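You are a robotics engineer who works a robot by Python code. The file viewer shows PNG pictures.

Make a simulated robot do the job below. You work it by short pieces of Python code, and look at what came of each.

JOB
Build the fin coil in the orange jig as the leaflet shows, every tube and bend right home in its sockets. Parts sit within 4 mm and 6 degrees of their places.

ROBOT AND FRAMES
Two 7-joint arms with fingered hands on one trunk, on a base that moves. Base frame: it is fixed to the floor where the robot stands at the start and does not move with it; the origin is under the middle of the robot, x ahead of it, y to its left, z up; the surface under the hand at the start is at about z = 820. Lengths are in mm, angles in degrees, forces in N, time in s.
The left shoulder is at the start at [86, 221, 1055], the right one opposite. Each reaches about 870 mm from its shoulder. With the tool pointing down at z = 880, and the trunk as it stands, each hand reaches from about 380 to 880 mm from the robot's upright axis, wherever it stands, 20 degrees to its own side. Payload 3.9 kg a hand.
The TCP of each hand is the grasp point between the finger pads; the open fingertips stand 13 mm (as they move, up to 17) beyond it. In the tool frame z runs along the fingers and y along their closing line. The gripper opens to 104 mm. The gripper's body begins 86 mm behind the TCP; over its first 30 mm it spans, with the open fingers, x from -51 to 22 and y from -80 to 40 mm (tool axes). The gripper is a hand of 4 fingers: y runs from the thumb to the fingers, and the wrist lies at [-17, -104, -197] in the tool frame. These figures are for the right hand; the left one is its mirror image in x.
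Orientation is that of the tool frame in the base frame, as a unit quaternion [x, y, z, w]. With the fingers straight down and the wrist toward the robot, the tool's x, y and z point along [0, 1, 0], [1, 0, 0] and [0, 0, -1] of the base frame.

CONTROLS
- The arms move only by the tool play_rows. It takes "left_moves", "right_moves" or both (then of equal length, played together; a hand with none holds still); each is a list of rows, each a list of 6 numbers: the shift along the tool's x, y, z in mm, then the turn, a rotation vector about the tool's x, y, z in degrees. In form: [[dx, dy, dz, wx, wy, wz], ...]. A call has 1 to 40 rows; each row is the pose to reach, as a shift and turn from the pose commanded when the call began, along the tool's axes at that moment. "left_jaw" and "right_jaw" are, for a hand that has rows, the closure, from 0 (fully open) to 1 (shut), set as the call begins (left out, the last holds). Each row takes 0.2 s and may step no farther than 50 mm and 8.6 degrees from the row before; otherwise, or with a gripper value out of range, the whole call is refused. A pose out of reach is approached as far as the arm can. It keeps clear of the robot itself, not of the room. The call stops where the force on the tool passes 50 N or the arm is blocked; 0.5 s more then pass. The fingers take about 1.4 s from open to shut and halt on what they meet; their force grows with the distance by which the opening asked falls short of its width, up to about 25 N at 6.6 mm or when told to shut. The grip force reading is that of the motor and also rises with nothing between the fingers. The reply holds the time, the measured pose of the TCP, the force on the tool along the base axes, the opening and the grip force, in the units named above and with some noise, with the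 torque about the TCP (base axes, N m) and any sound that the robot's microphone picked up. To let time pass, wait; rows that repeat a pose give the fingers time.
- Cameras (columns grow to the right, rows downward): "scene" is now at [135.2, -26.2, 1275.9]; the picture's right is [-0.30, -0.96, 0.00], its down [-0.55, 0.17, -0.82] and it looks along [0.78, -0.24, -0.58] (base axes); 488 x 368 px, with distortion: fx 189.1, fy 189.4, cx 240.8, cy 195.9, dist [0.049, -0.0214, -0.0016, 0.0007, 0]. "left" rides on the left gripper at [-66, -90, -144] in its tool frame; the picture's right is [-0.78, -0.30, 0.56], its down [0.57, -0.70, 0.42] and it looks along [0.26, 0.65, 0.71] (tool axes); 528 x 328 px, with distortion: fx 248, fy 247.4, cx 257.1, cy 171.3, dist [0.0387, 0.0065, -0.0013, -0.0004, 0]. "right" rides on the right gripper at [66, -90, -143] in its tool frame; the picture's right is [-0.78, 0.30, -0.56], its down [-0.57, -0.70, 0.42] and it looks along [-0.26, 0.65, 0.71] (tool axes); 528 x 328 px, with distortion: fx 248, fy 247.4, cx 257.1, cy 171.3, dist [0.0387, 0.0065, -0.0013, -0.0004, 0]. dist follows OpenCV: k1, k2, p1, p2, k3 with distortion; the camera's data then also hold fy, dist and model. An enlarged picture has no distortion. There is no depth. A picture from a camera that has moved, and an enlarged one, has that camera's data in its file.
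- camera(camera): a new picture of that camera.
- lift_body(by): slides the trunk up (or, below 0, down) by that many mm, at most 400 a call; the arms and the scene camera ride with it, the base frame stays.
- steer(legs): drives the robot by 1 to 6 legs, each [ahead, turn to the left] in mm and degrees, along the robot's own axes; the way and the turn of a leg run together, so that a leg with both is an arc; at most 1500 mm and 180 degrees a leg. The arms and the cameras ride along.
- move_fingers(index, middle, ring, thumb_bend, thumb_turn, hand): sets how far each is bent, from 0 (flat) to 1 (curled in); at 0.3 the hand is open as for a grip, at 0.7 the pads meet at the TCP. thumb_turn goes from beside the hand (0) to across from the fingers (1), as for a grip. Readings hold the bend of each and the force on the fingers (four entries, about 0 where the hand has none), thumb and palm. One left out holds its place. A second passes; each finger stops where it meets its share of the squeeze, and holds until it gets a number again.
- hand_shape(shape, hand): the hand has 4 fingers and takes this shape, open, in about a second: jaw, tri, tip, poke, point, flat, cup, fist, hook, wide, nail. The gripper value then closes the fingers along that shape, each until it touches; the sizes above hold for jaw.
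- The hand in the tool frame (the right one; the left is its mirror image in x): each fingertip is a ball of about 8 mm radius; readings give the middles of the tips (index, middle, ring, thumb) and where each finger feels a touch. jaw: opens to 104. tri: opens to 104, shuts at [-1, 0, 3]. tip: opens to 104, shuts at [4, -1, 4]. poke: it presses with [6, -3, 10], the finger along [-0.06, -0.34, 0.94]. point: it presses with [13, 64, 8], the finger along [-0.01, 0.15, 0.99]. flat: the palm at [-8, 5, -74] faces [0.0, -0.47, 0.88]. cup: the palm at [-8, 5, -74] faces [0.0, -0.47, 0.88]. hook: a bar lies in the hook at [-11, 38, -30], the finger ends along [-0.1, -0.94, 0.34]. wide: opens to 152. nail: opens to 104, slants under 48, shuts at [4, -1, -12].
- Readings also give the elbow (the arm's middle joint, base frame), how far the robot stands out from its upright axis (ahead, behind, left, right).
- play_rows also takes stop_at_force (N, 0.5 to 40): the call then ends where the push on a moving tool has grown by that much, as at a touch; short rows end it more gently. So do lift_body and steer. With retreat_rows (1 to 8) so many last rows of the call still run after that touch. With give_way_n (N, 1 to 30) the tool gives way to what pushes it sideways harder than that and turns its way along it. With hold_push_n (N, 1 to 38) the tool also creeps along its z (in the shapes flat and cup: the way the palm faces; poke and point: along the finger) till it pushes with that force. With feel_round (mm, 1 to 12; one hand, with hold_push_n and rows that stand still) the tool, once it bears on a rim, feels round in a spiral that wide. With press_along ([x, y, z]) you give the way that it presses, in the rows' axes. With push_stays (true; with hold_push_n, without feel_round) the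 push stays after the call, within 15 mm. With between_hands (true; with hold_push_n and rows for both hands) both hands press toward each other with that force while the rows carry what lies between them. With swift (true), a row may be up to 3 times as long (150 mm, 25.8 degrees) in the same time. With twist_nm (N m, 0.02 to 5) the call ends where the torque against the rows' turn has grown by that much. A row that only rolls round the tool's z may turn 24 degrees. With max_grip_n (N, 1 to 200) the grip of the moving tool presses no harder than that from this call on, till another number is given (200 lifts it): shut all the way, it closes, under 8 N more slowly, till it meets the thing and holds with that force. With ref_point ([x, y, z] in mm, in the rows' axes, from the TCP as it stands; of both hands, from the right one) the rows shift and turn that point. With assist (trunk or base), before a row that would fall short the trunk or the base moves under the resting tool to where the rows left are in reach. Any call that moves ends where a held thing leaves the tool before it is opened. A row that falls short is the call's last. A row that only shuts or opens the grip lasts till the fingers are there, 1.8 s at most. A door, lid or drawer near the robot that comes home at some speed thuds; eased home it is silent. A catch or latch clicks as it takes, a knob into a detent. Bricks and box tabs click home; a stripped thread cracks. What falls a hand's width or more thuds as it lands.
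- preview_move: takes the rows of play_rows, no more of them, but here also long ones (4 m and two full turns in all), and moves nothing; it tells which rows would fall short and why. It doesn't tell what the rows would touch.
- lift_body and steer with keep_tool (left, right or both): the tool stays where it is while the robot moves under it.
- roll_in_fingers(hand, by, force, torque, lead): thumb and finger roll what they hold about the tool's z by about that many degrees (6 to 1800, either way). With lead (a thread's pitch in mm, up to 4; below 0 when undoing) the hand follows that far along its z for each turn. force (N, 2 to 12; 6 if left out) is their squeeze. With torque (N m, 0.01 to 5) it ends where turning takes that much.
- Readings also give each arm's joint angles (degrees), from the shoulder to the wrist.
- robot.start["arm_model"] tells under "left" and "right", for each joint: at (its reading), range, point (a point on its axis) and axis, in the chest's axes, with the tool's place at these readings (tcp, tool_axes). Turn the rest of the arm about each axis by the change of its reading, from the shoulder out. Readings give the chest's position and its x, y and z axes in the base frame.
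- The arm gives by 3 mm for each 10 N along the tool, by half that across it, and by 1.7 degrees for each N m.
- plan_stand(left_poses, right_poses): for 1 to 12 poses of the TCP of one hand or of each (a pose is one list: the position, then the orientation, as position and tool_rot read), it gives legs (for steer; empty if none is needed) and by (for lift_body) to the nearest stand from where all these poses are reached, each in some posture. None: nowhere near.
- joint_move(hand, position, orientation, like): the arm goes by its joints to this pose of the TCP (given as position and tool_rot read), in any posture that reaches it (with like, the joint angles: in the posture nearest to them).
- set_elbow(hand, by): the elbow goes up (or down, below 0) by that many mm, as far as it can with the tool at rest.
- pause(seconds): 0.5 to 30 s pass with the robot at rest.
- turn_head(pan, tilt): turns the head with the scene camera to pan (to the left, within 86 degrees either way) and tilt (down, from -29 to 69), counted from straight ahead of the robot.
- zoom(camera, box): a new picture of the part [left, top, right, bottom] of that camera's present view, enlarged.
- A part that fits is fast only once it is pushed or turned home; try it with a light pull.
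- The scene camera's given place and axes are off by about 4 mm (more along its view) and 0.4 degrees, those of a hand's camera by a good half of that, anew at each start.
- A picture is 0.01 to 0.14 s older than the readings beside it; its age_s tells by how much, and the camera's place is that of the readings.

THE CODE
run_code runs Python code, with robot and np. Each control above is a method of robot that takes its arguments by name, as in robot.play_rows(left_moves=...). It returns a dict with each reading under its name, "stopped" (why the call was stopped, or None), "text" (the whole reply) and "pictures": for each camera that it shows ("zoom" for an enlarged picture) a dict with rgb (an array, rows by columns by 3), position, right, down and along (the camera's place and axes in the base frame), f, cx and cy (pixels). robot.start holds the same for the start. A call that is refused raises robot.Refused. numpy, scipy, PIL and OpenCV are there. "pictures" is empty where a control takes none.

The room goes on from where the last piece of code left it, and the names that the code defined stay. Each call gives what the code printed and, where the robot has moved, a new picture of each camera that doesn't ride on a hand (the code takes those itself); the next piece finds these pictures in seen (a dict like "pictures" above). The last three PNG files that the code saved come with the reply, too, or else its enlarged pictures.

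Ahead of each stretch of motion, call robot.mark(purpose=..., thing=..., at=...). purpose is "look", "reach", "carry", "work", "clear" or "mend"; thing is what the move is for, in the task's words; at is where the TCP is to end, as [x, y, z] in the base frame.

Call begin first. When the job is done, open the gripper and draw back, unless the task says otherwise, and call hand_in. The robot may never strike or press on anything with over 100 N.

Request:
begin()

```text
The code runs in /workdir/runs/start0.
t: 0.0
left_position: [535.7, 281.7, 1093.1]
left_tool_rot: [0.707, 0.707, 0.0, 0.0]
left_contact_force: [-0.6, -0.3, 0.4]
left_ft_torque: [0.03, 0.02, 0.02]
left_width: 103.6
left_finger_force: 0.1
left_shape: jaw
left_bend: [0.3, 0.3, 0.3, 0.3, 0.98]
left_finger forces: [0.1, 0.0, 0.1, 0.0, 0.0, 0.0]
left_fingertips: [[-11.6, 58.3, 2.9], [10.7, 60.4, 4.1], [36.1, 60.3, 0.1], [0.3, -60.0, 1.1]]
left_joint angles: [51.8, 59.0, -2.6, 118.0, 64.3, -115.1, 40.8]
left_elbow: [274.1, 435.0, 1004.9]
right_position: [563.8, -183.9, 1070.6]
right_tool_rot: [0.708, 0.706, 0.0, 0.0]
right_contact_force: [-0.4, 0.3, 0.3]
right_ft_torque: [0.0, 0.04, 0.02]
right_width: 103.9
right_finger_force: 0.0
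right_shape: jaw
right_bend: [0.3, 0.3, 0.3, 0.3, 0.98]
right_finger forces: [0.0, 0.0, 0.0, 0.0, 0.1, 0.0]
right_fingertips: [[11.7, 58.0, 3.2], [-11.1, 60.1, 3.4], [-35.8, 59.3, 0.2], [0.4, -60.8, 1.2]]
right_joint angles: [82.5, 79.1, -50.3, 119.8, 80.5, -87.3, 60.4]
right_elbow: [252.0, -454.0, 1135.6]
trunk travel left (down, up): [-500.0, 440.0]
robot x, y, heading: [-1.4, -0.7, 0.0]
stands out: [640.0, 235.0, 518.0, 518.0]
chest position: [-0.2, 0.0, 1046.8]
chest axes: [[1.0, 0.0, -0.0002], [0.0, 1.0, 0.0], [0.0002, 0.0, 1.0]]
head pan, tilt: [-17.2, 35.3]
at 0 s; pictures: scene
```

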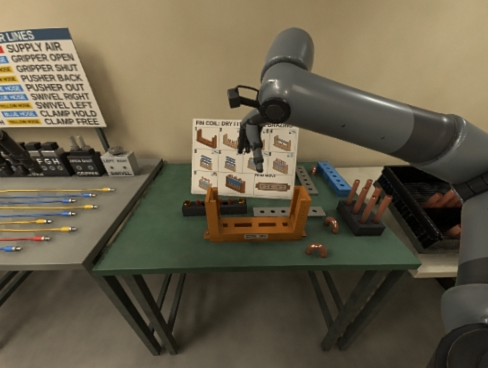

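```python
from PIL import Image
import os, json
print(robot.start.keys())
print({k:(v if k!='rgb' else v.shape) for k,v in robot.start['pictures']['scene'].items()})
print(robot.start['arm_model'])
z=robot.zoom(camera='scene',box=[180,110,310,205])
print(z['text'])
print({k:(v if k!='rgb' else v.shape) for k,v in z['pictures']['zoom'].items()})
z2=robot.zoom(camera='scene',box=[170,150,410,280])
```

```text
dict_keys(['stopped', 'text', 't', 'left_position', 'left_tool_rot', 'left_contact_force', 'left_ft_torque', 'left_width', 'left_finger_force', 'left_shape', 'left_bend', 'left_finger forces', 'left_fingertips', 'left_joint angles', 'left_elbow', 'right_position', 'right_tool_rot', 'right_contact_force', 'right_ft_torque', 'right_width', 'right_finger_force', 'right_shape', 'right_bend', 'right_finger forces', 'right_fingertips', 'right_joint angles', 'right_elbow', 'trunk travel left (down, up)', 'robot x, y, heading', 'stands out', 'chest position', 'chest axes', 'head pan, tilt', 'pictures', 'arm_model'])
{'position': array([ 135.2,  -26.2, 1275.9]), 'right': array([-2.957e-01, -9.553e-01,  1.000e-04]), 'down': array([-0.5525,  0.171 , -0.8158]), 'along': array([ 0.7793, -0.2413, -0.5784]), 'f': 189.1, 'cx': 240.8, 'cy': 195.9, 'fy': 189.4, 'dist': array([ 0.049 , -0.0214, -0.0016,  0.0007,  0.    ]), 'model': 'radial', 'age_s': 0.088, 'rgb': (368, 488, 3)}
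{'left': {'at': [51.76, 59.03, -2.6, 117.99, 64.27, -115.12, 40.79], 'range': [[-66.0, 170.0], [-23.0, 147.0], [-147.0, 147.0], [2.0, 144.0], [-164.0, 164.0], [-115.0, 115.0], [-172.0, 172.0]], 'point': [[69.8, 153.5, 0.1], [85.9, 220.7, 7.6], [136.7, 287.8, -13.5], [274.3, 436.7, -41.3], [330.5, 388.9, 44.4], [430.4, 298.5, 242.7], [463.5, 298.5, 198.8]], 'axis': [[0.0001, -0.9553, -0.2955], [0.6189, -0.2321, 0.7504], [-0.5851, -0.7736, 0.2433], [0.4954, -0.5785, -0.648], [-0.2923, 0.5915, -0.7515], [-0.5218, -0.7572, -0.3929], [-0.6015, 0.0, 0.7988]], 'slides': [False, False, False, False, False, False, False], 'tcp': [534.8, 281.7, 46.1], 'tool_axes': [[-0.0001, 1.0, -0.0001], [1.0, 0.0001, -0.0003], [-0.0003, -0.0001, -1.0]]}, 'right': {'at': [82.55, 79.08, -50.27, 119.81, 80.46, -87.26, 60.44], 'range': [[-66.0, 170.0], [-23.0, 147.0], [-147.0, 147.0], [2.0, 144.0], [-164.0, 164.0], [-115.0, 115.0], [-172.0, 172.0]], 'point': [[69.8, -153.6, 0.1], [90.2, -217.8, 17.2], [130.7, -292.5, 34.7], [247.8, -451.6, 88.0], [317.2, -371.6, 127.6], [458.0, -200.8, 219.9], [491.1, -200.9, 176.0]], 'axis': [[-0.0001, -0.9553, 0.2955], [-0.1296, -0.293, -0.9473], [0.4671, -0.8607, 0.2024], [-0.4594, -0.0407, 0.8873], [0.4233, 0.8682, 0.259], [0.6939, -0.4945, 0.5235], [0.6021, -0.0003, -0.7984]], 'slides': [False, False, False, False, False, False, False], 'tcp': [562.5, -184.1, 23.4], 'tool_axes': [[0.0013, 1.0, 0.0006], [1.0, -0.0013, 0.0004], [0.0004, 0.0006, -1.0]]}}
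3.77 times; it has an f, cx and cy of its own
{'position': array([ 135.2,  -26.2, 1275.9]), 'right': array([-2.957e-01, -9.553e-01,  1.000e-04]), 'down': array([-0.5525,  0.171 , -0.8158]), 'along': array([ 0.7793, -0.2413, -0.5784]), 'f': 713.8, 'cx': 228.5, 'cy': 329.1, 'age_s': 0.088, 'rgb': (372, 488, 3)}
at 0 s; pictures: 002_zoom.png, 003_zoom.png
```

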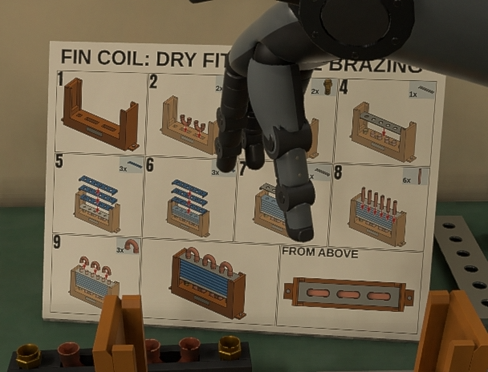

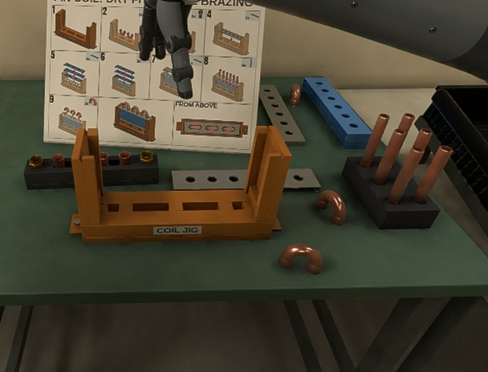

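```python
def save(p,name,scale=1):
    im=Image.fromarray(p['rgb'])
    if scale!=1: im=im.resize((int(im.width*scale),int(im.height*scale)),Image.LANCZOS)
    im.save(name)
L=robot.camera(camera='left')['pictures']['left']
R=robot.camera(camera='right')['pictures']['right']
save(L,'L.png',2); save(R,'R.png',2)
for p in (L,R): print({k:(v if k!='rgb' else v.shape) for k,v in p.items()})
```

```text
{'position': array([ 445.6,  216.8, 1236. ]), 'right': array([-0.2964, -0.7751, -0.5579]), 'down': array([-0.702 ,  0.5729, -0.423 ]), 'along': array([ 0.6475,  0.2664, -0.714 ]), 'f': 248.0, 'cx': 257.1, 'cy': 171.3, 'fy': 247.4, 'dist': array([ 0.0387,  0.0065, -0.0013, -0.0004,  0.    ]), 'model': 'radial', 'age_s': 0.069, 'rgb': (328, 528, 3)}
{'position': array([ 473.9, -118.1, 1212. ]), 'right': array([ 0.2942, -0.7755,  0.5585]), 'down': array([-0.7017, -0.5721, -0.4247]), 'along': array([ 0.6489, -0.2669, -0.7125]), 'f': 248.0, 'cx': 257.1, 'cy': 171.3, 'fy': 247.4, 'dist': array([ 0.0387,  0.0065, -0.0013, -0.0004,  0.    ]), 'model': 'radial', 'age_s': 0.083, 'rgb': (328, 528, 3)}
at 0 s; pictures: L.png, R.png
```

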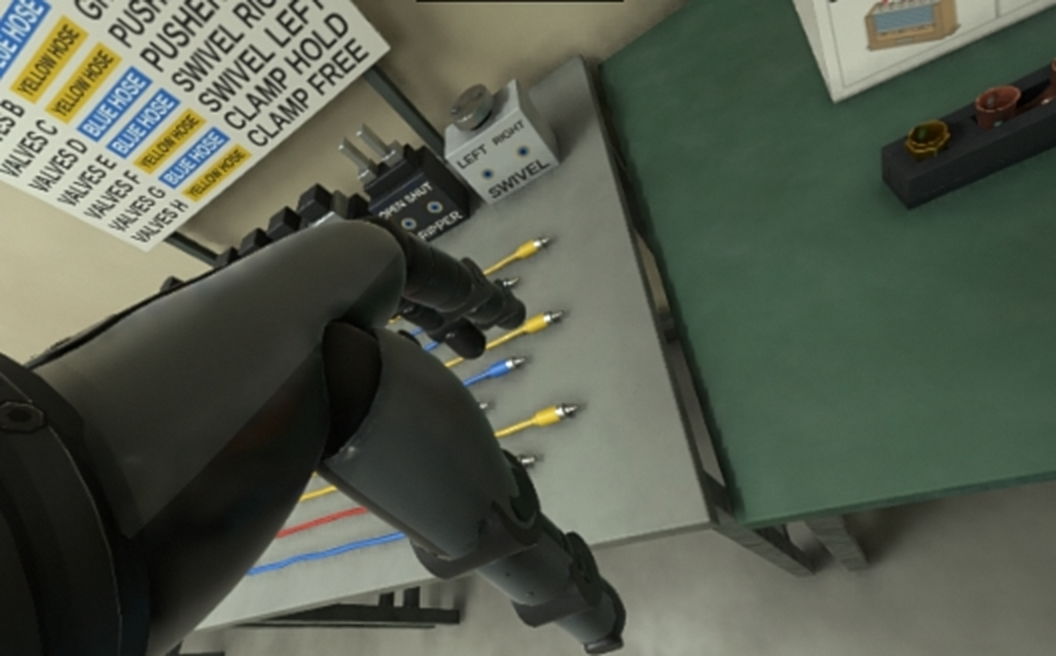

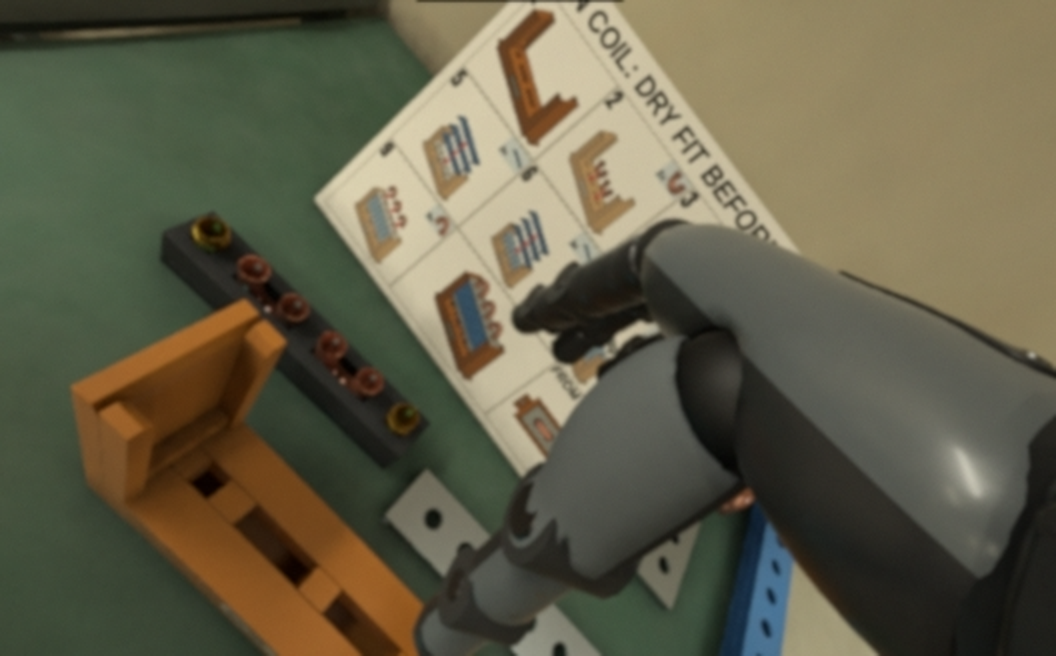

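```python
def zoomsave(cam,box,name,scale=2):
    z=robot.zoom(camera=cam,box=box)
    p=z['pictures']['zoom']; save(p,name,scale); print(name,z['text'][:60]); return p
a=zoomsave('scene',[188,115,248,160],'a.png')
b=zoomsave('scene',[243,118,303,163],'b.png')
c=zoomsave('scene',[188,152,252,200],'c.png')
```

```text
a.png 8.17 times; it has an f, cx and cy of its own
b.png 8.19 times; it has an f, cx and cy of its own
c.png 7.64 times; it has an f, cx and cy of its own
at 0 s; pictures: a.png, b.png, c.png
```

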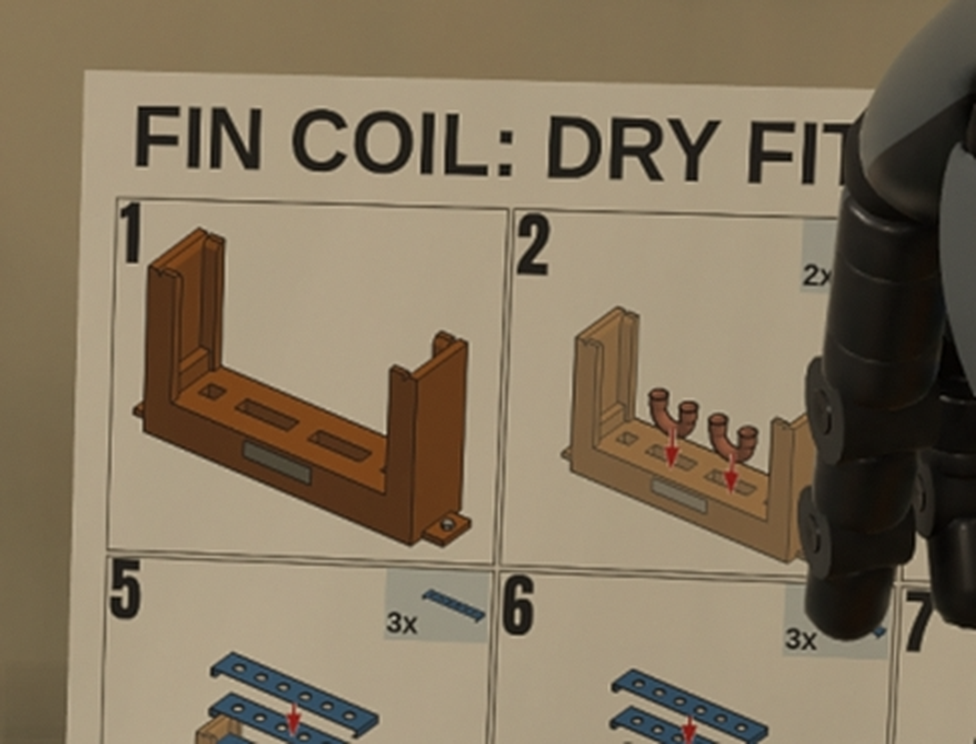

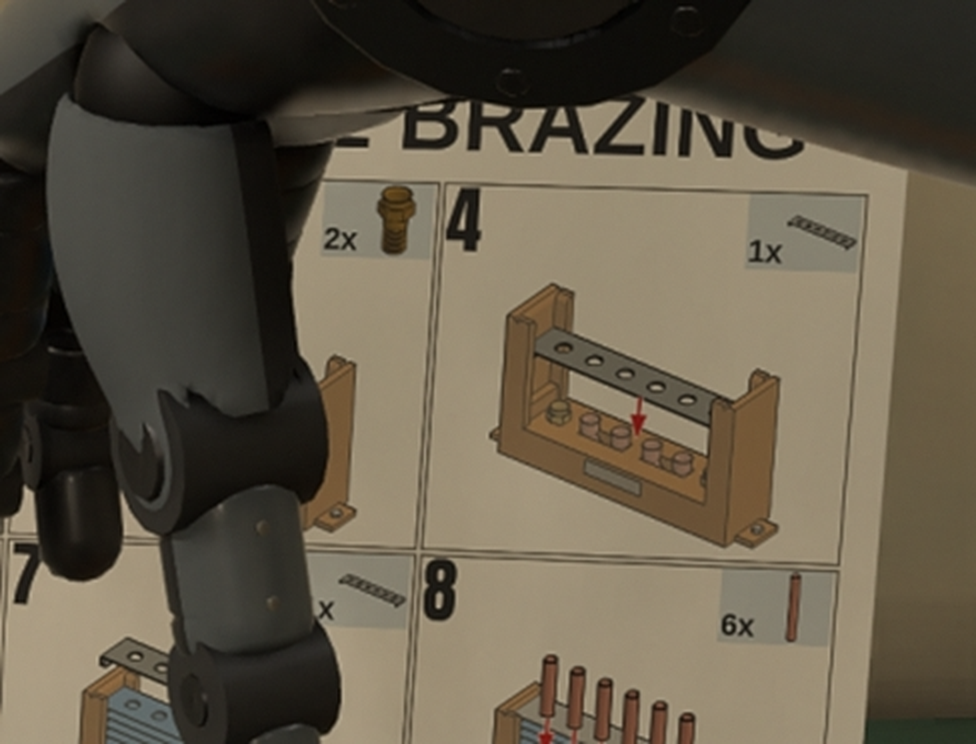

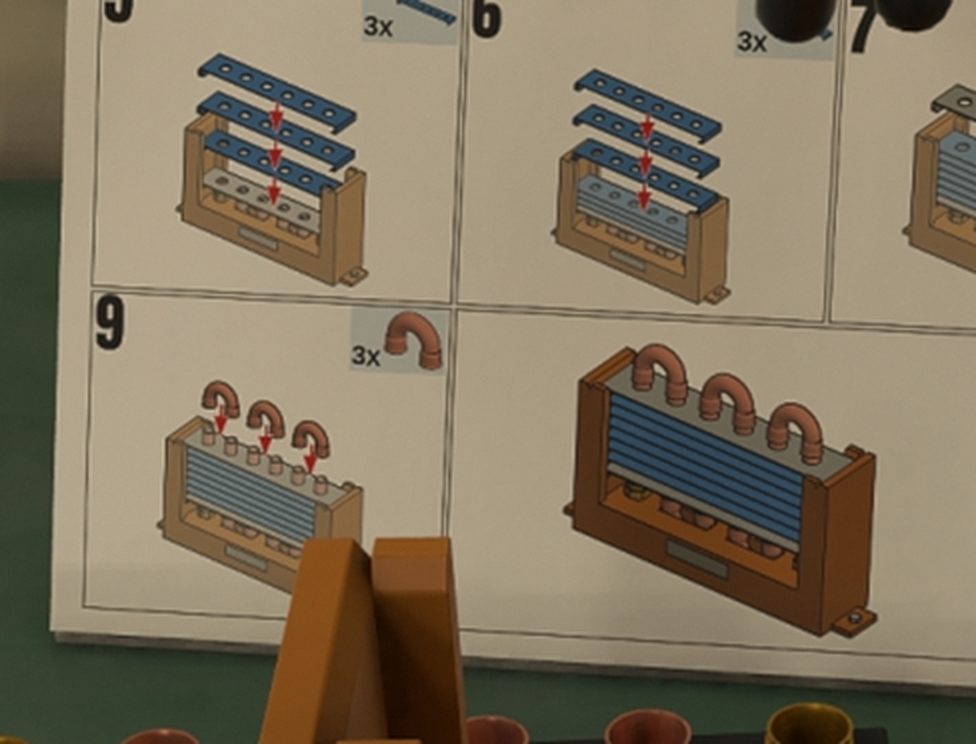

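```python
a=zoomsave('scene',[238,152,302,200],'a.png')
b=zoomsave('scene',[178,180,258,240],'b.png')
c=zoomsave('scene',[288,155,398,265],'c.png')
```

```text
a.png 7.65 times; it has an f, cx and cy of its own
b.png 6.12 times; it has an f, cx and cy of its own
c.png 3.41 times; it has an f, cx and cy of its own
at 0 s; pictures: a.png, b.png, c.png
```

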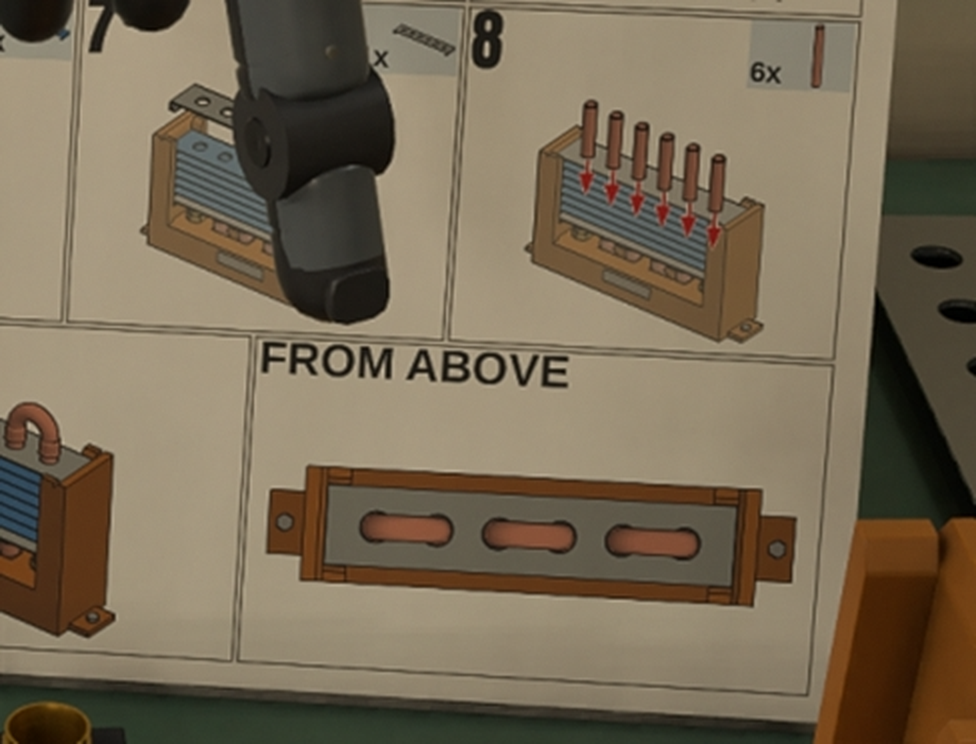

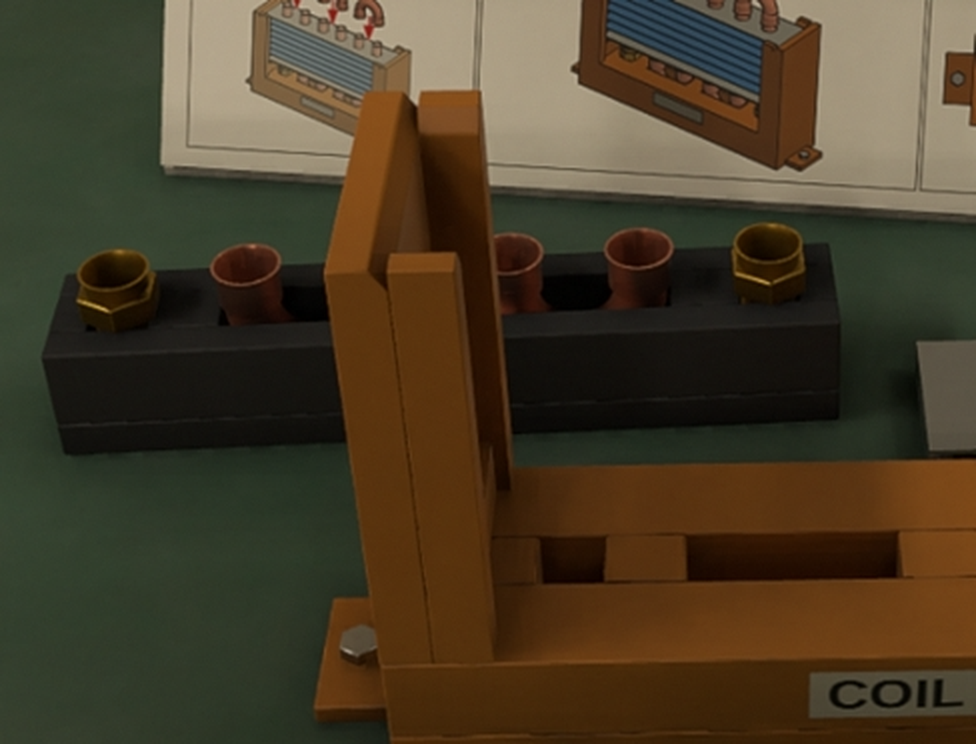

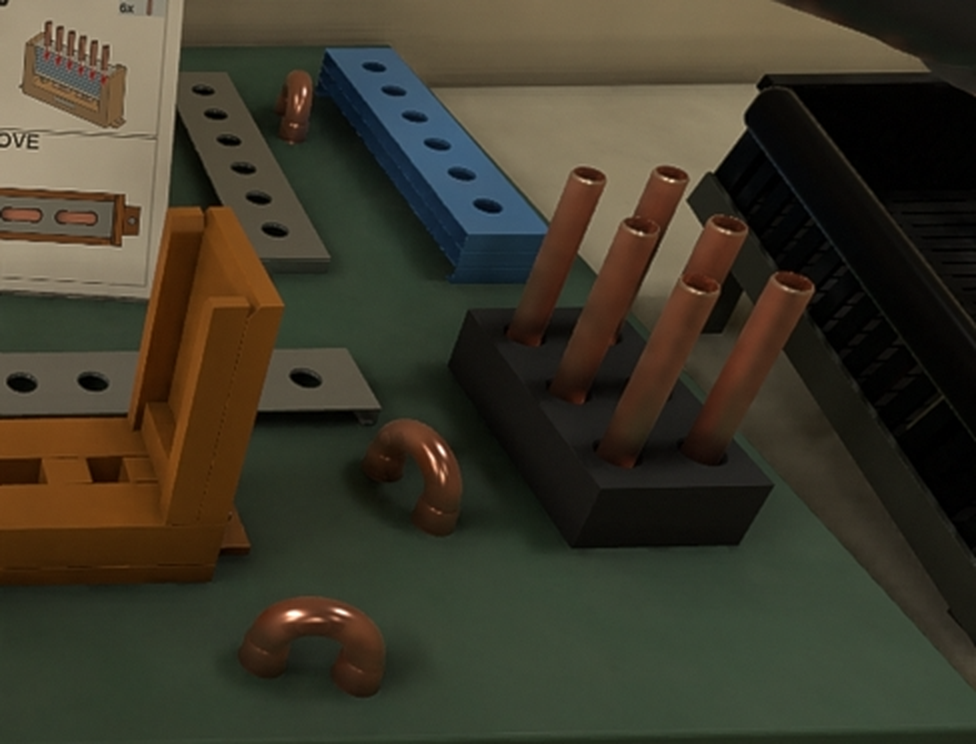

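```python
import cv2
from scipy.spatial.transform import Rotation as Rot
np.set_printoptions(precision=2,suppress=True,linewidth=160)
def ray(p,u,v):
    fx=p['f']; fy=p.get('fy',fx)
    if 'dist' in p and p['dist'] is not None:
        K=np.array([[fx,0,p['cx']],[0,fy,p['cy']],[0,0,1.]])
        x,y=cv2.undistortPoints(np.array([[[u,v]]],float),K,np.array(p['dist'],float))[0,0]
    else:
        x=(u-p['cx'])/fx; y=(v-p['cy'])/fy
    d=x*np.array(p['right'])+y*np.array(p['down'])+np.array(p['along'])
    return np.array(p['position'],float),d/np.linalg.norm(d)
def onz(p,u,v,z):
    o,d=ray(p,u,v); return o+d*(z-o[2])/d[2]
def proj(p,P):
    P=np.atleast_2d(np.array(P,float))-p['position']
    X=P@p['right'];Y=P@p['down'];Z=P@p['along']
    x=X/Z;y=Y/Z
    if 'dist' in p and p['dist'] is not None:
        k1,k2,p1,p2,k3=p['dist']; r2=x*x+y*y; k=1+k1*r2+k2*r2*r2+k3*r2**3
        x,y=x*k+2*p1*x*y+p2*(r2+2*x*x), y*k+p1*(r2+2*y*y)+2*p2*x*y
    return np.c_[p['cx']+p['f']*x,p['cy']+p.get('fy',p['f'])*y]
S0=robot.start['pictures']['scene']
for n,(u,v) in dict(tabFL=(92,270),tabFR=(420,264),tabBL=(163,163),tabBR=(330,163),jigFL=(211,243),jigFR=(304,240),blk1=(183,216),blk2=(247,213),bend1=(316,256),bend2=(331,230),rackFL=(354,236),rackFR=(381,235),fin=(341,196),pl2=(312,194),pl1=(324,216),leafL=(191,194),leafR=(291,199),bend3=(315,174)).items():
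    print(n,onz(S0,u,v,820))
```

```text
tabFL [541.67 260.22 820.  ]
tabFR [ 299.98 -585.7   820.  ]
tabBL [1170.26   97.66  820.  ]
tabBR [ 900.31 -770.08  820.  ]
jigFL [537.34 -54.66 820.  ]
jigFR [ 464.02 -334.39  820.  ]
blk1 [691.27  20.21 820.  ]
blk2 [ 638.42 -206.01  820.  ]
bend1 [ 402.4  -333.81  820.  ]
bend2 [ 476.06 -442.63  820.  ]
rackFL [ 433.33 -493.86  820.  ]
rackFR [ 412.54 -577.55  820.  ]
fin [ 626.49 -609.44  820.  ]
pl2 [ 674.  -505.8  820. ]
pl1 [ 541.53 -465.07  820.  ]
leafL [824.56 -19.89 820.  ]
leafR [ 668.34 -404.56  820.  ]
bend3 [ 818.99 -620.7   820.  ]
at 0 s; pictures: none, as the robot has not moved
```

```python
Z={}
Z['jigL']=zoomsave('scene',[195,185,275,246],'a.png',2.5)
Z['jigR']=zoomsave('scene',[250,180,330,246],'b.png',2.5)
Z['fins']=zoomsave('scene',[288,152,368,212],'c.png',2.5)
```

```text
a.png 6.11 times; it has an f, cx and cy of its own
b.png 5.66 times; it has an f, cx and cy of its own
c.png 6.25 times; it has an f, cx and cy of its own
at 0 s; pictures: a.png, b.png, c.png
```

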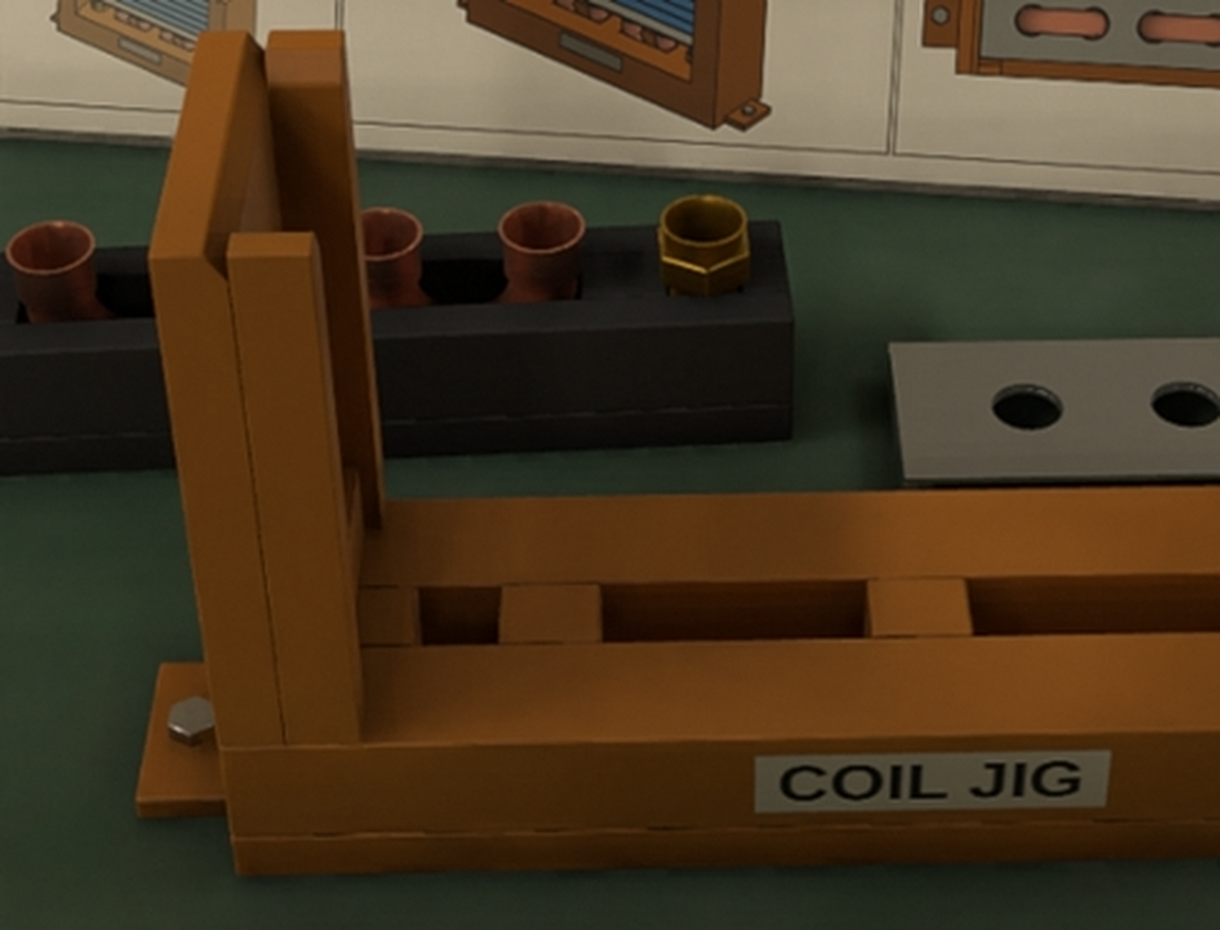

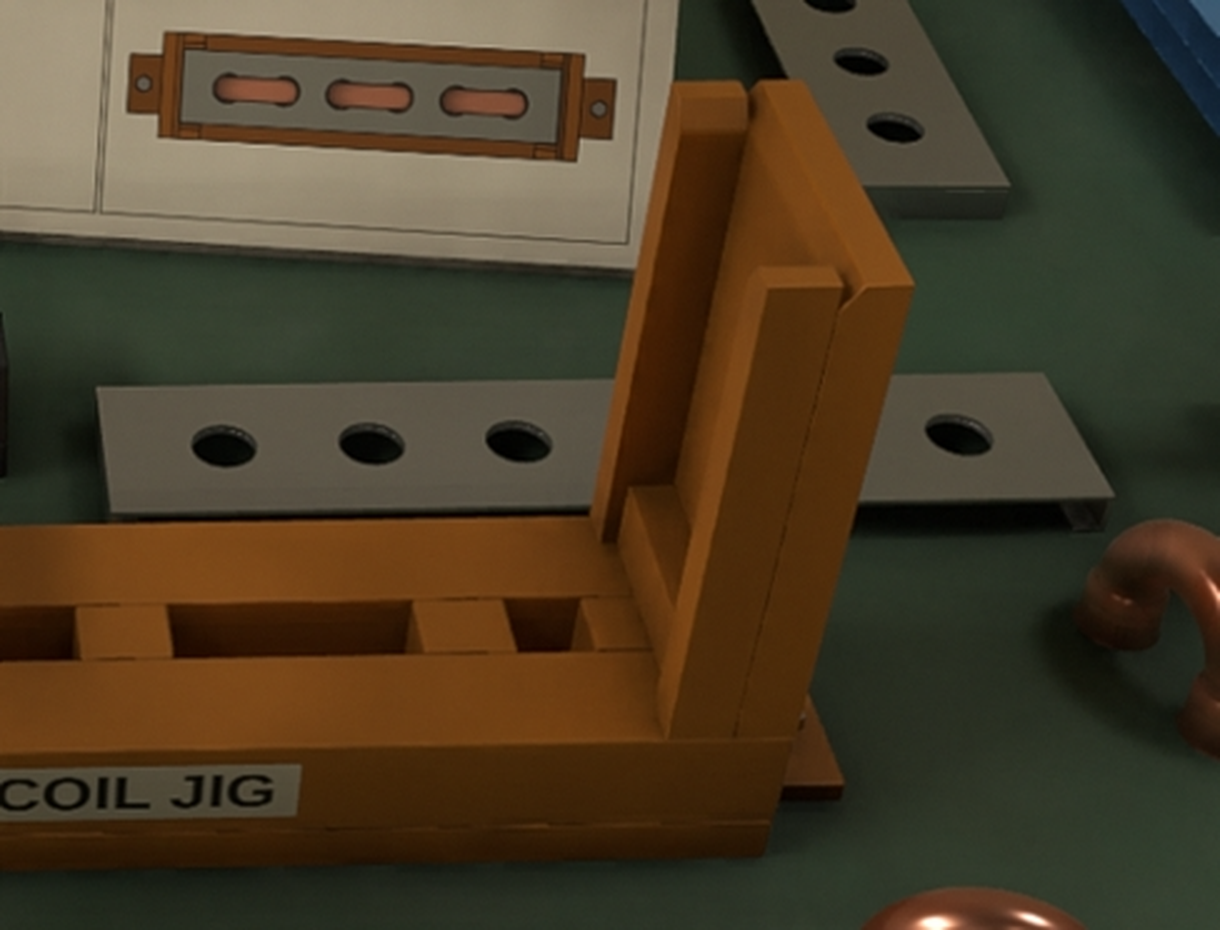

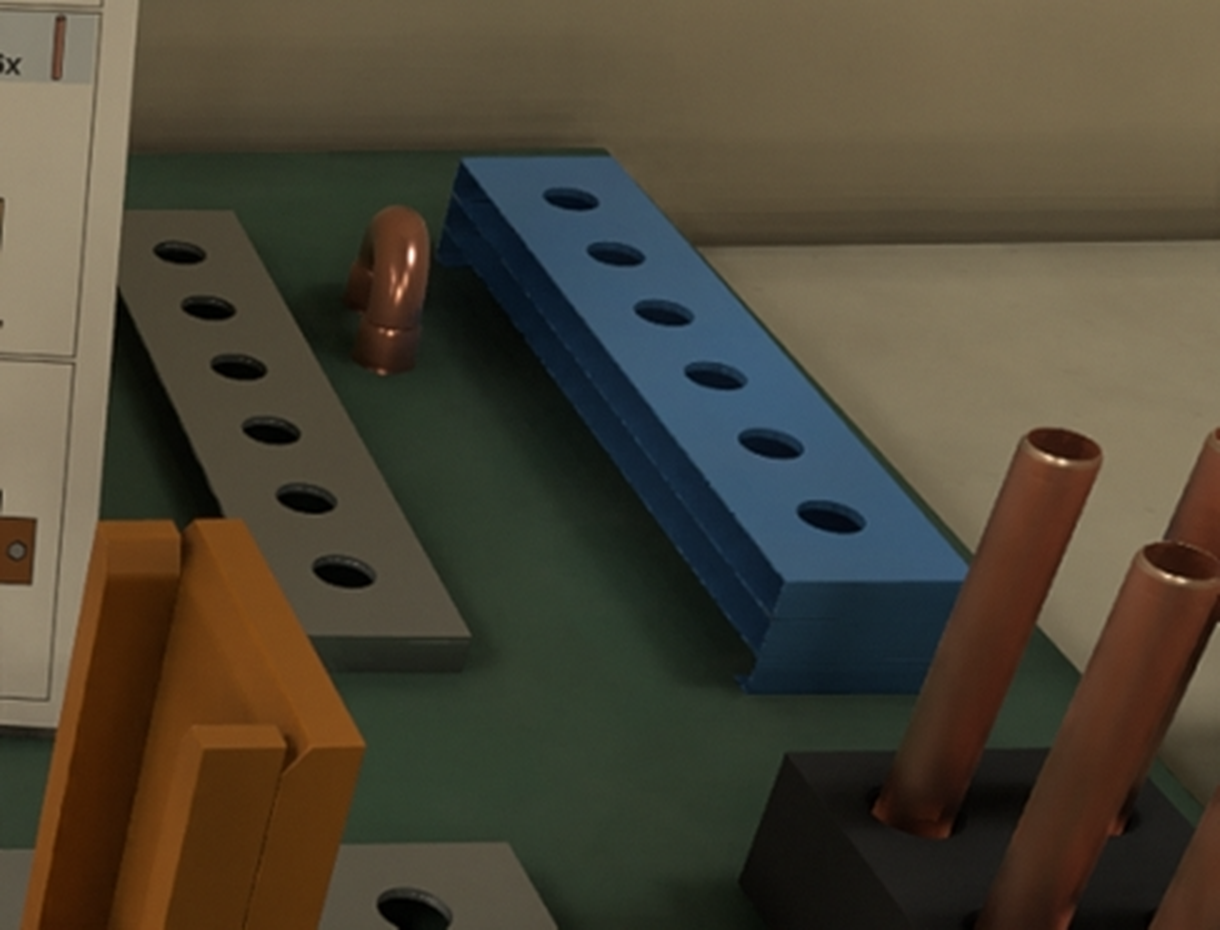

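```python
Z['fin2']=zoomsave('scene',[318,170,358,202],'a.png',2)
Z['crate']=zoomsave('scene',[360,140,488,290],'b.png',2.5)
Z['left']=zoomsave('scene',[80,110,250,280],'c.png',2.5)
```

```text
a.png 11.75 times; it has an f, cx and cy of its own
b.png 2.52 times; it has an f, cx and cy of its own
c.png 2.21 times; it has an f, cx and cy of its own
at 0 s; pictures: a.png, b.png, c.png
```

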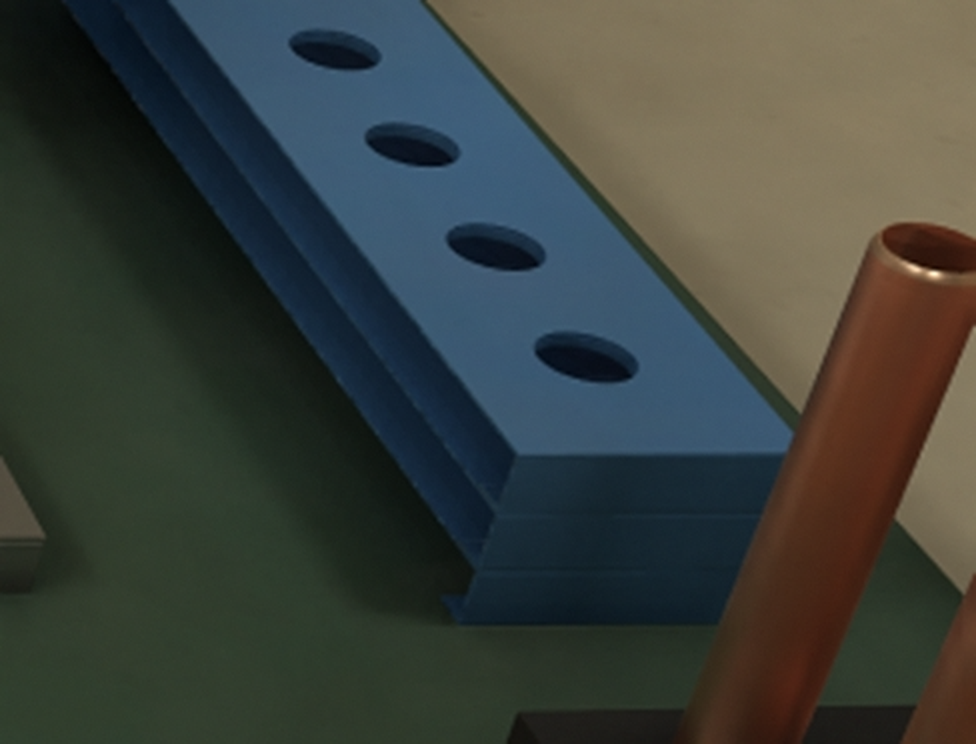

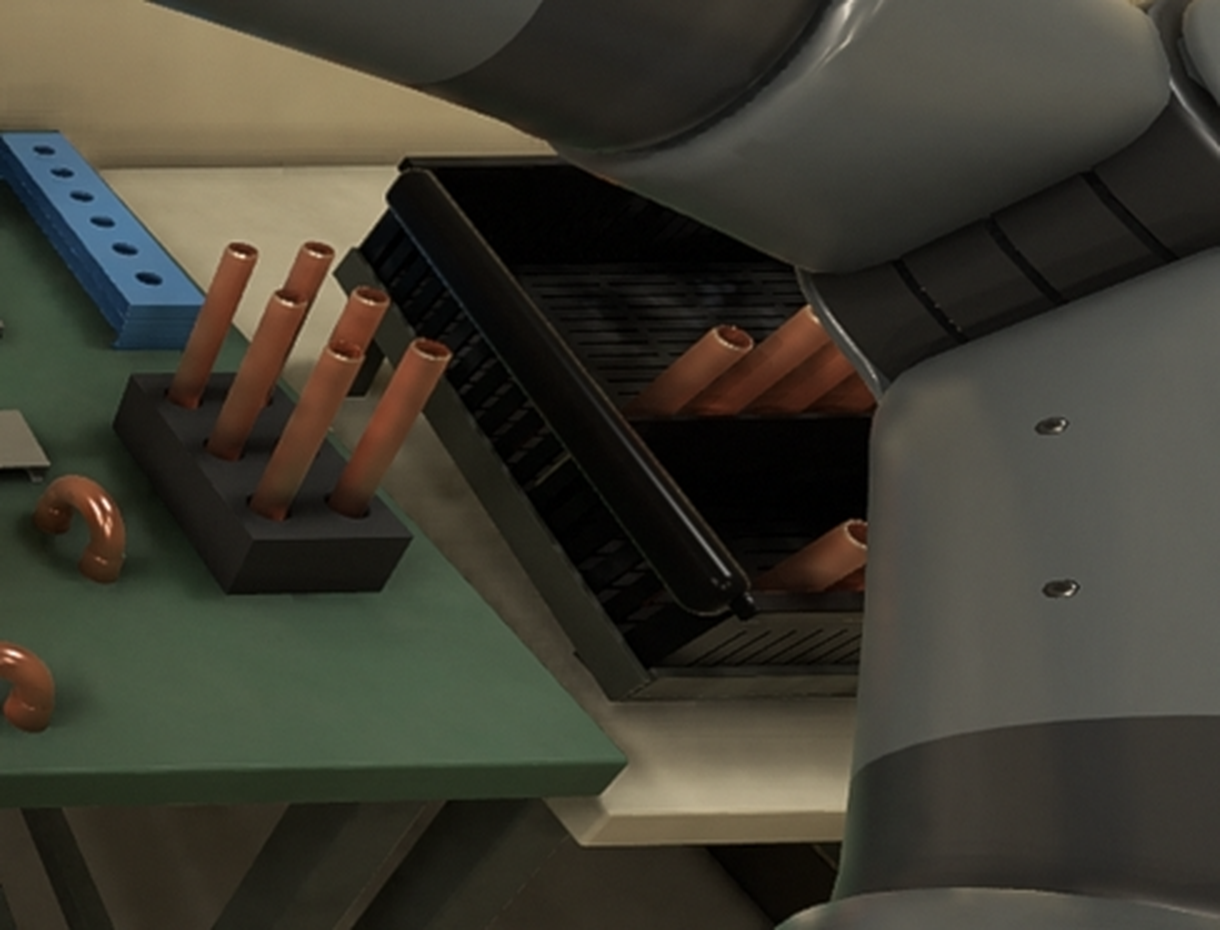

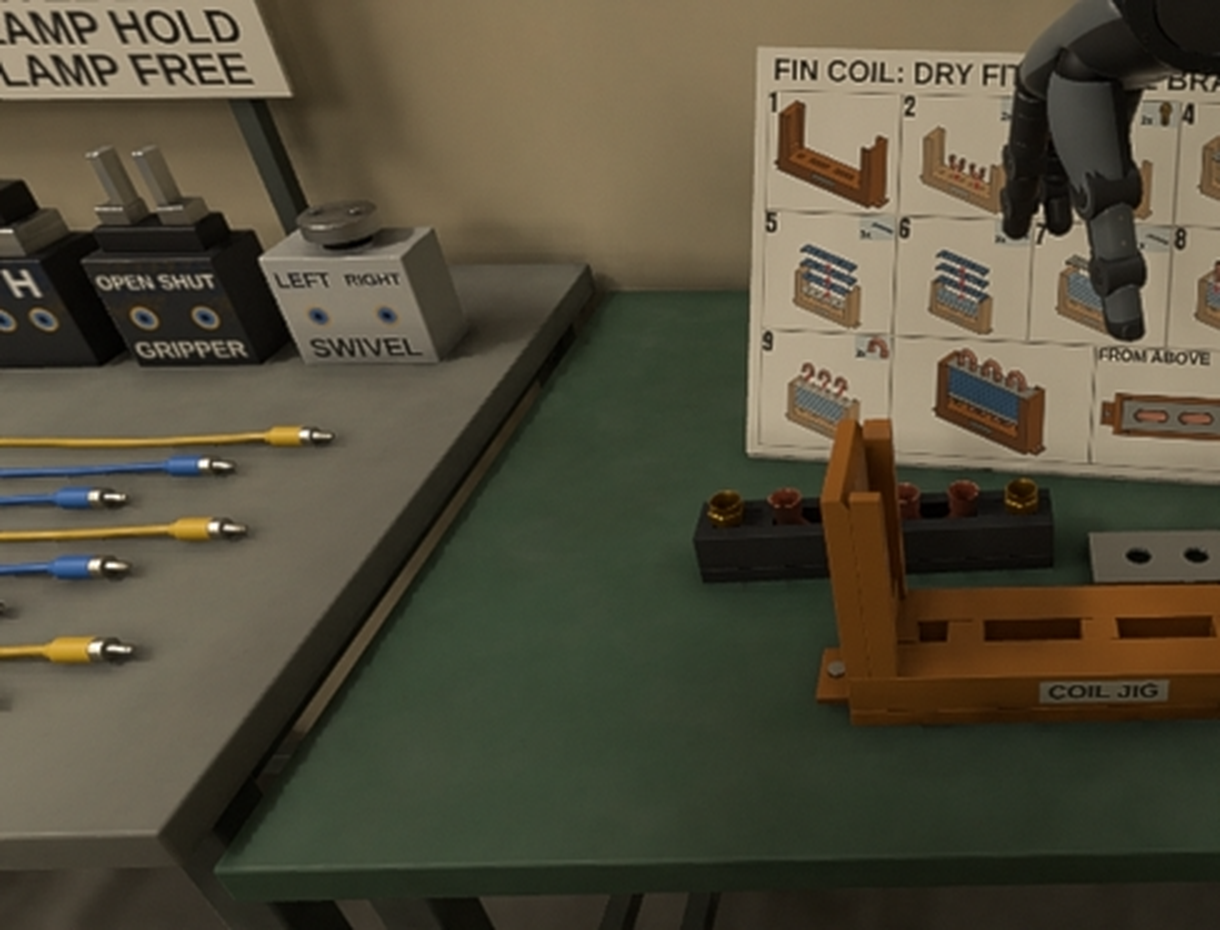

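```python
def U(uv,s=2.5): return ((uv[0]+.5)/s-.5,(uv[1]+.5)/s-.5)
def vert(p,base,uv):
    # height of point above base xy seen at uv
    o,d=ray(p,*uv); t=((base[:2]-o[:2])@d[:2])/(d[:2]@d[:2]); q=o+d*t; return q[2],np.linalg.norm(q[:2]-base[:2])
A=onz(Z['jigL'],*U((237,875)),820); B=onz(Z['jigR'],*U((765,855)),820)
print(A,B,np.linalg.norm(A-B),np.degrees(np.arctan2(*(A-B)[1::-1]))-90)
print(vert(Z['jigL'],A,U((219,747))),vert(Z['jigL'],A,U((150,259))))
print(vert(Z['jigR'],B,U((793,737))),vert(Z['jigR'],B,U((914,287))))
th=np.arctan2(*(A-B)[1::-1])-np.pi/2
ea=np.array([np.cos(th),np.sin(th),0]); eb=np.array([-np.sin(th),np.cos(th),0])
def ab(P): return np.array([P@ea,P@eb,P[2]])
zb=vert(Z['jigL'],A,U((219,747)))[0]; zt=vert(Z['jigL'],A,U((150,259)))[0]
print(ab(A),ab(B))
for uv in [(418,587),(502,585),(420,645),(499,643),(600,584),(867,579),(603,642),(871,637),(967,577),(972,635),(360,742),(286,744),(385,500)]:
    print('L',uv,ab(onz(Z['jigL'],*U(uv),zb)))
for uv in [(165,604),(173,658),(413,600),(423,654),(503,598),(516,652),(581,597),(594,651),(668,738),(735,737),(590,517)]:
    print('R',uv,ab(onz(Z['jigR'],*U(uv),zb)))
for uv in [(150,259),(200,32),(204,258),(249,32),(268,31),(343,31),(268,50),(343,50),(229,235),(313,234),(229,255),(313,254)]:
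    print('Lt',uv,ab(onz(Z['jigL'],*U(uv),zt)))
for uv in [(914,287),(806,81),(862,288),(757,81),(676,83),(740,83),(762,267),(836,267),(766,288),(841,288)]:
    print('Rt',uv,ab(onz(Z['jigR'],*U(uv),zt)))
print('plate1')
C=onz(Z['jigR'],*U((1104,531)),820); print(ab(C),vert(Z['jigR'],C,U((1113,497))))
for uv in [(97,387),(110,514),(1113,496),(1044,373),(224,446),(371,443),(519,441),(959,435)]:
    print(uv,ab(onz(Z['jigR'],*U(uv),832)))
print('plate2')
C=onz(Z['fins'],*U((465,672)),820); print(ab(C),vert(Z['fins'],C,U((471,637))))
for uv in [(471,637),(234,211),(344,572),(306,498),(270,430),(238,367),(208,308),(180,252)]:
    print(uv,ab(onz(Z['fins'],*U(uv),832)))
print('fins')
C=onz(Z['fins'],*U((749,693)),820); print(ab(C),vert(Z['fins'],C,U((785,582))))
for uv in [(785,582),(464,158),(612,157),(831,517),(770,444),(715,376),(663,313),(616,254),(571,199)]:
    print(uv,ab(onz(Z['fins'],*U(uv),856)))
```

```text
[540.46 -53.51 820.  ] [ 464.33 -323.48  820.  ] 280.5005900977801 -15.746947526645172
(np.float64(857.1043589323908), np.float64(0.08418759514330942)) (np.float64(976.6882432481026), np.float64(0.4180197807977834))
(np.float64(856.698201182677), np.float64(0.7094742959597208)) (np.float64(976.3695910811643), np.float64(0.5826847802092442))
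[534.7   95.17 820.  ] [ 534.7  -185.33  820.  ]
L (418, 587) [578.65  58.82 857.1 ]
L (502, 585) [578.8   41.37 857.1 ]
L (420, 645) [561.68  57.5  857.1 ]
L (499, 643) [561.85  41.46 857.1 ]
L (600, 584) [578.59  20.97 857.1 ]
L (867, 579) [578.68 -34.73 857.1 ]
L (603, 642) [561.6   20.31 857.1 ]
L (871, 637) [561.65 -34.31 857.1 ]
L (967, 577) [578.76 -55.66 857.1 ]
L (972, 635) [561.71 -54.96 857.1 ]
L (360, 742) [535.31  67.81 857.1 ]
L (286, 744) [535.14  82.24 857.1 ]
L (385, 500) [605.8   67.38 857.1 ]
R (165, 604) [578.77 -54.77 857.1 ]
R (173, 658) [561.61 -54.82 857.1 ]
R (413, 600) [ 578.66 -110.92  857.1 ]
R (423, 654) [ 561.46 -110.11  857.1 ]
R (503, 598) [ 578.8  -131.39  857.1 ]
R (516, 652) [ 561.56 -130.77  857.1 ]
R (581, 597) [ 578.68 -149.1   857.1 ]
R (594, 651) [ 561.44 -148.07  857.1 ]
R (668, 738) [ 535.01 -157.79  857.1 ]
R (735, 737) [ 534.94 -172.14  857.1 ]
R (590, 517) [ 605.61 -157.35  857.1 ]
Lt (150, 259) [534.61  95.58 976.69]
Lt (200, 32) [606.69  95.34 976.69]
Lt (204, 258) [534.66  86.36 976.69]
Lt (249, 32) [606.46  85.95 976.69]
Lt (268, 31) [606.72  82.34 976.69]
Lt (343, 31) [606.36  67.96 976.69]
Lt (268, 50) [600.01  81.7  976.69]
Lt (343, 50) [599.65  67.45 976.69]
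Lt (229, 235) [541.18  82.78 976.69]
Lt (313, 234) [541.1   68.25 976.69]
Lt (229, 255) [535.41  82.17 976.69]
Lt (313, 254) [535.33  67.77 976.69]
Rt (914, 287) [ 534.53 -184.6   976.69]
Rt (806, 81) [ 606.72 -185.68  976.69]
Rt (862, 288) [ 534.47 -174.76  976.69]
Rt (757, 81) [ 606.98 -175.43  976.69]
Rt (676, 83) [ 606.63 -158.28  976.69]
Rt (740, 83) [ 606.29 -171.65  976.69]
Rt (762, 267) [ 541.54 -157.93  976.69]
Rt (836, 267) [ 541.19 -171.92  976.69]
Rt (766, 288) [ 534.92 -156.8   976.69]
Rt (841, 288) [ 534.57 -170.83  976.69]
plate1
[ 638.52 -301.47  820.  ] (np.float64(831.1452397058931), np.float64(0.5618423111834884))
(97, 387) [688.18 -49.01 832.  ]
(110, 514) [637.81 -48.27 832.  ]
(1113, 496) [ 638.23 -300.54  832.  ]
(1044, 373) [ 687.75 -301.43  832.  ]
(224, 446) [663.25 -79.73 832.  ]
(371, 443) [ 663.48 -117.68  832.  ]
(519, 441) [ 663.32 -155.92  832.  ]
(959, 435) [ 662.85 -270.04  832.  ]
plate2
[ 775.79 -325.45  820.  ] (np.float64(831.0799242275078), np.float64(0.9605209774606394))
(471, 637) [ 774.92 -323.91  832.  ]
(234, 211) [1026.45 -334.57  832.  ]
(344, 572) [ 806.95 -300.36  832.  ]
(306, 498) [ 845.3  -301.93  832.  ]
(270, 430) [ 883.27 -303.16  832.  ]
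(238, 367) [ 921.02 -304.8   832.  ]
(208, 308) [ 958.87 -306.43  832.  ]
(180, 252) [ 997.28 -308.24  832.  ]
fins
[ 764.31 -397.3   820.  ] (np.float64(854.9760489113477), np.float64(0.7850296169896154))
(785, 582) [ 763.21 -395.65  856.  ]
(464, 158) [1014.85 -402.4   856.  ]
(612, 157) [1014.38 -451.13  856.  ]
(831, 517) [ 793.98 -421.85  856.  ]
(770, 444) [ 831.89 -422.28  856.  ]
(715, 376) [ 869.97 -423.23  856.  ]
(663, 313) [ 907.93 -423.87  856.  ]
(616, 254) [ 946.07 -425.03  856.  ]
(571, 199) [ 984.14 -425.82  856.  ]
at 0 s; pictures: none, as the robot has not moved
```

```python
Z['leaf']=zoomsave('scene',[180,108,320,208],'a.png',2.5)
Z['hold']=zoomsave('scene',[178,185,252,225],'b.png',2.5)
Z['rack']=zoomsave('scene',[318,172,400,242],'c.png',2.5)
```

```text
a.png 3.51 times; it has an f, cx and cy of its own
b.png 6.62 times; it has an f, cx and cy of its own
c.png 5.38 times; it has an f, cx and cy of its own
at 0 s; pictures: a.png, b.png, c.png
```

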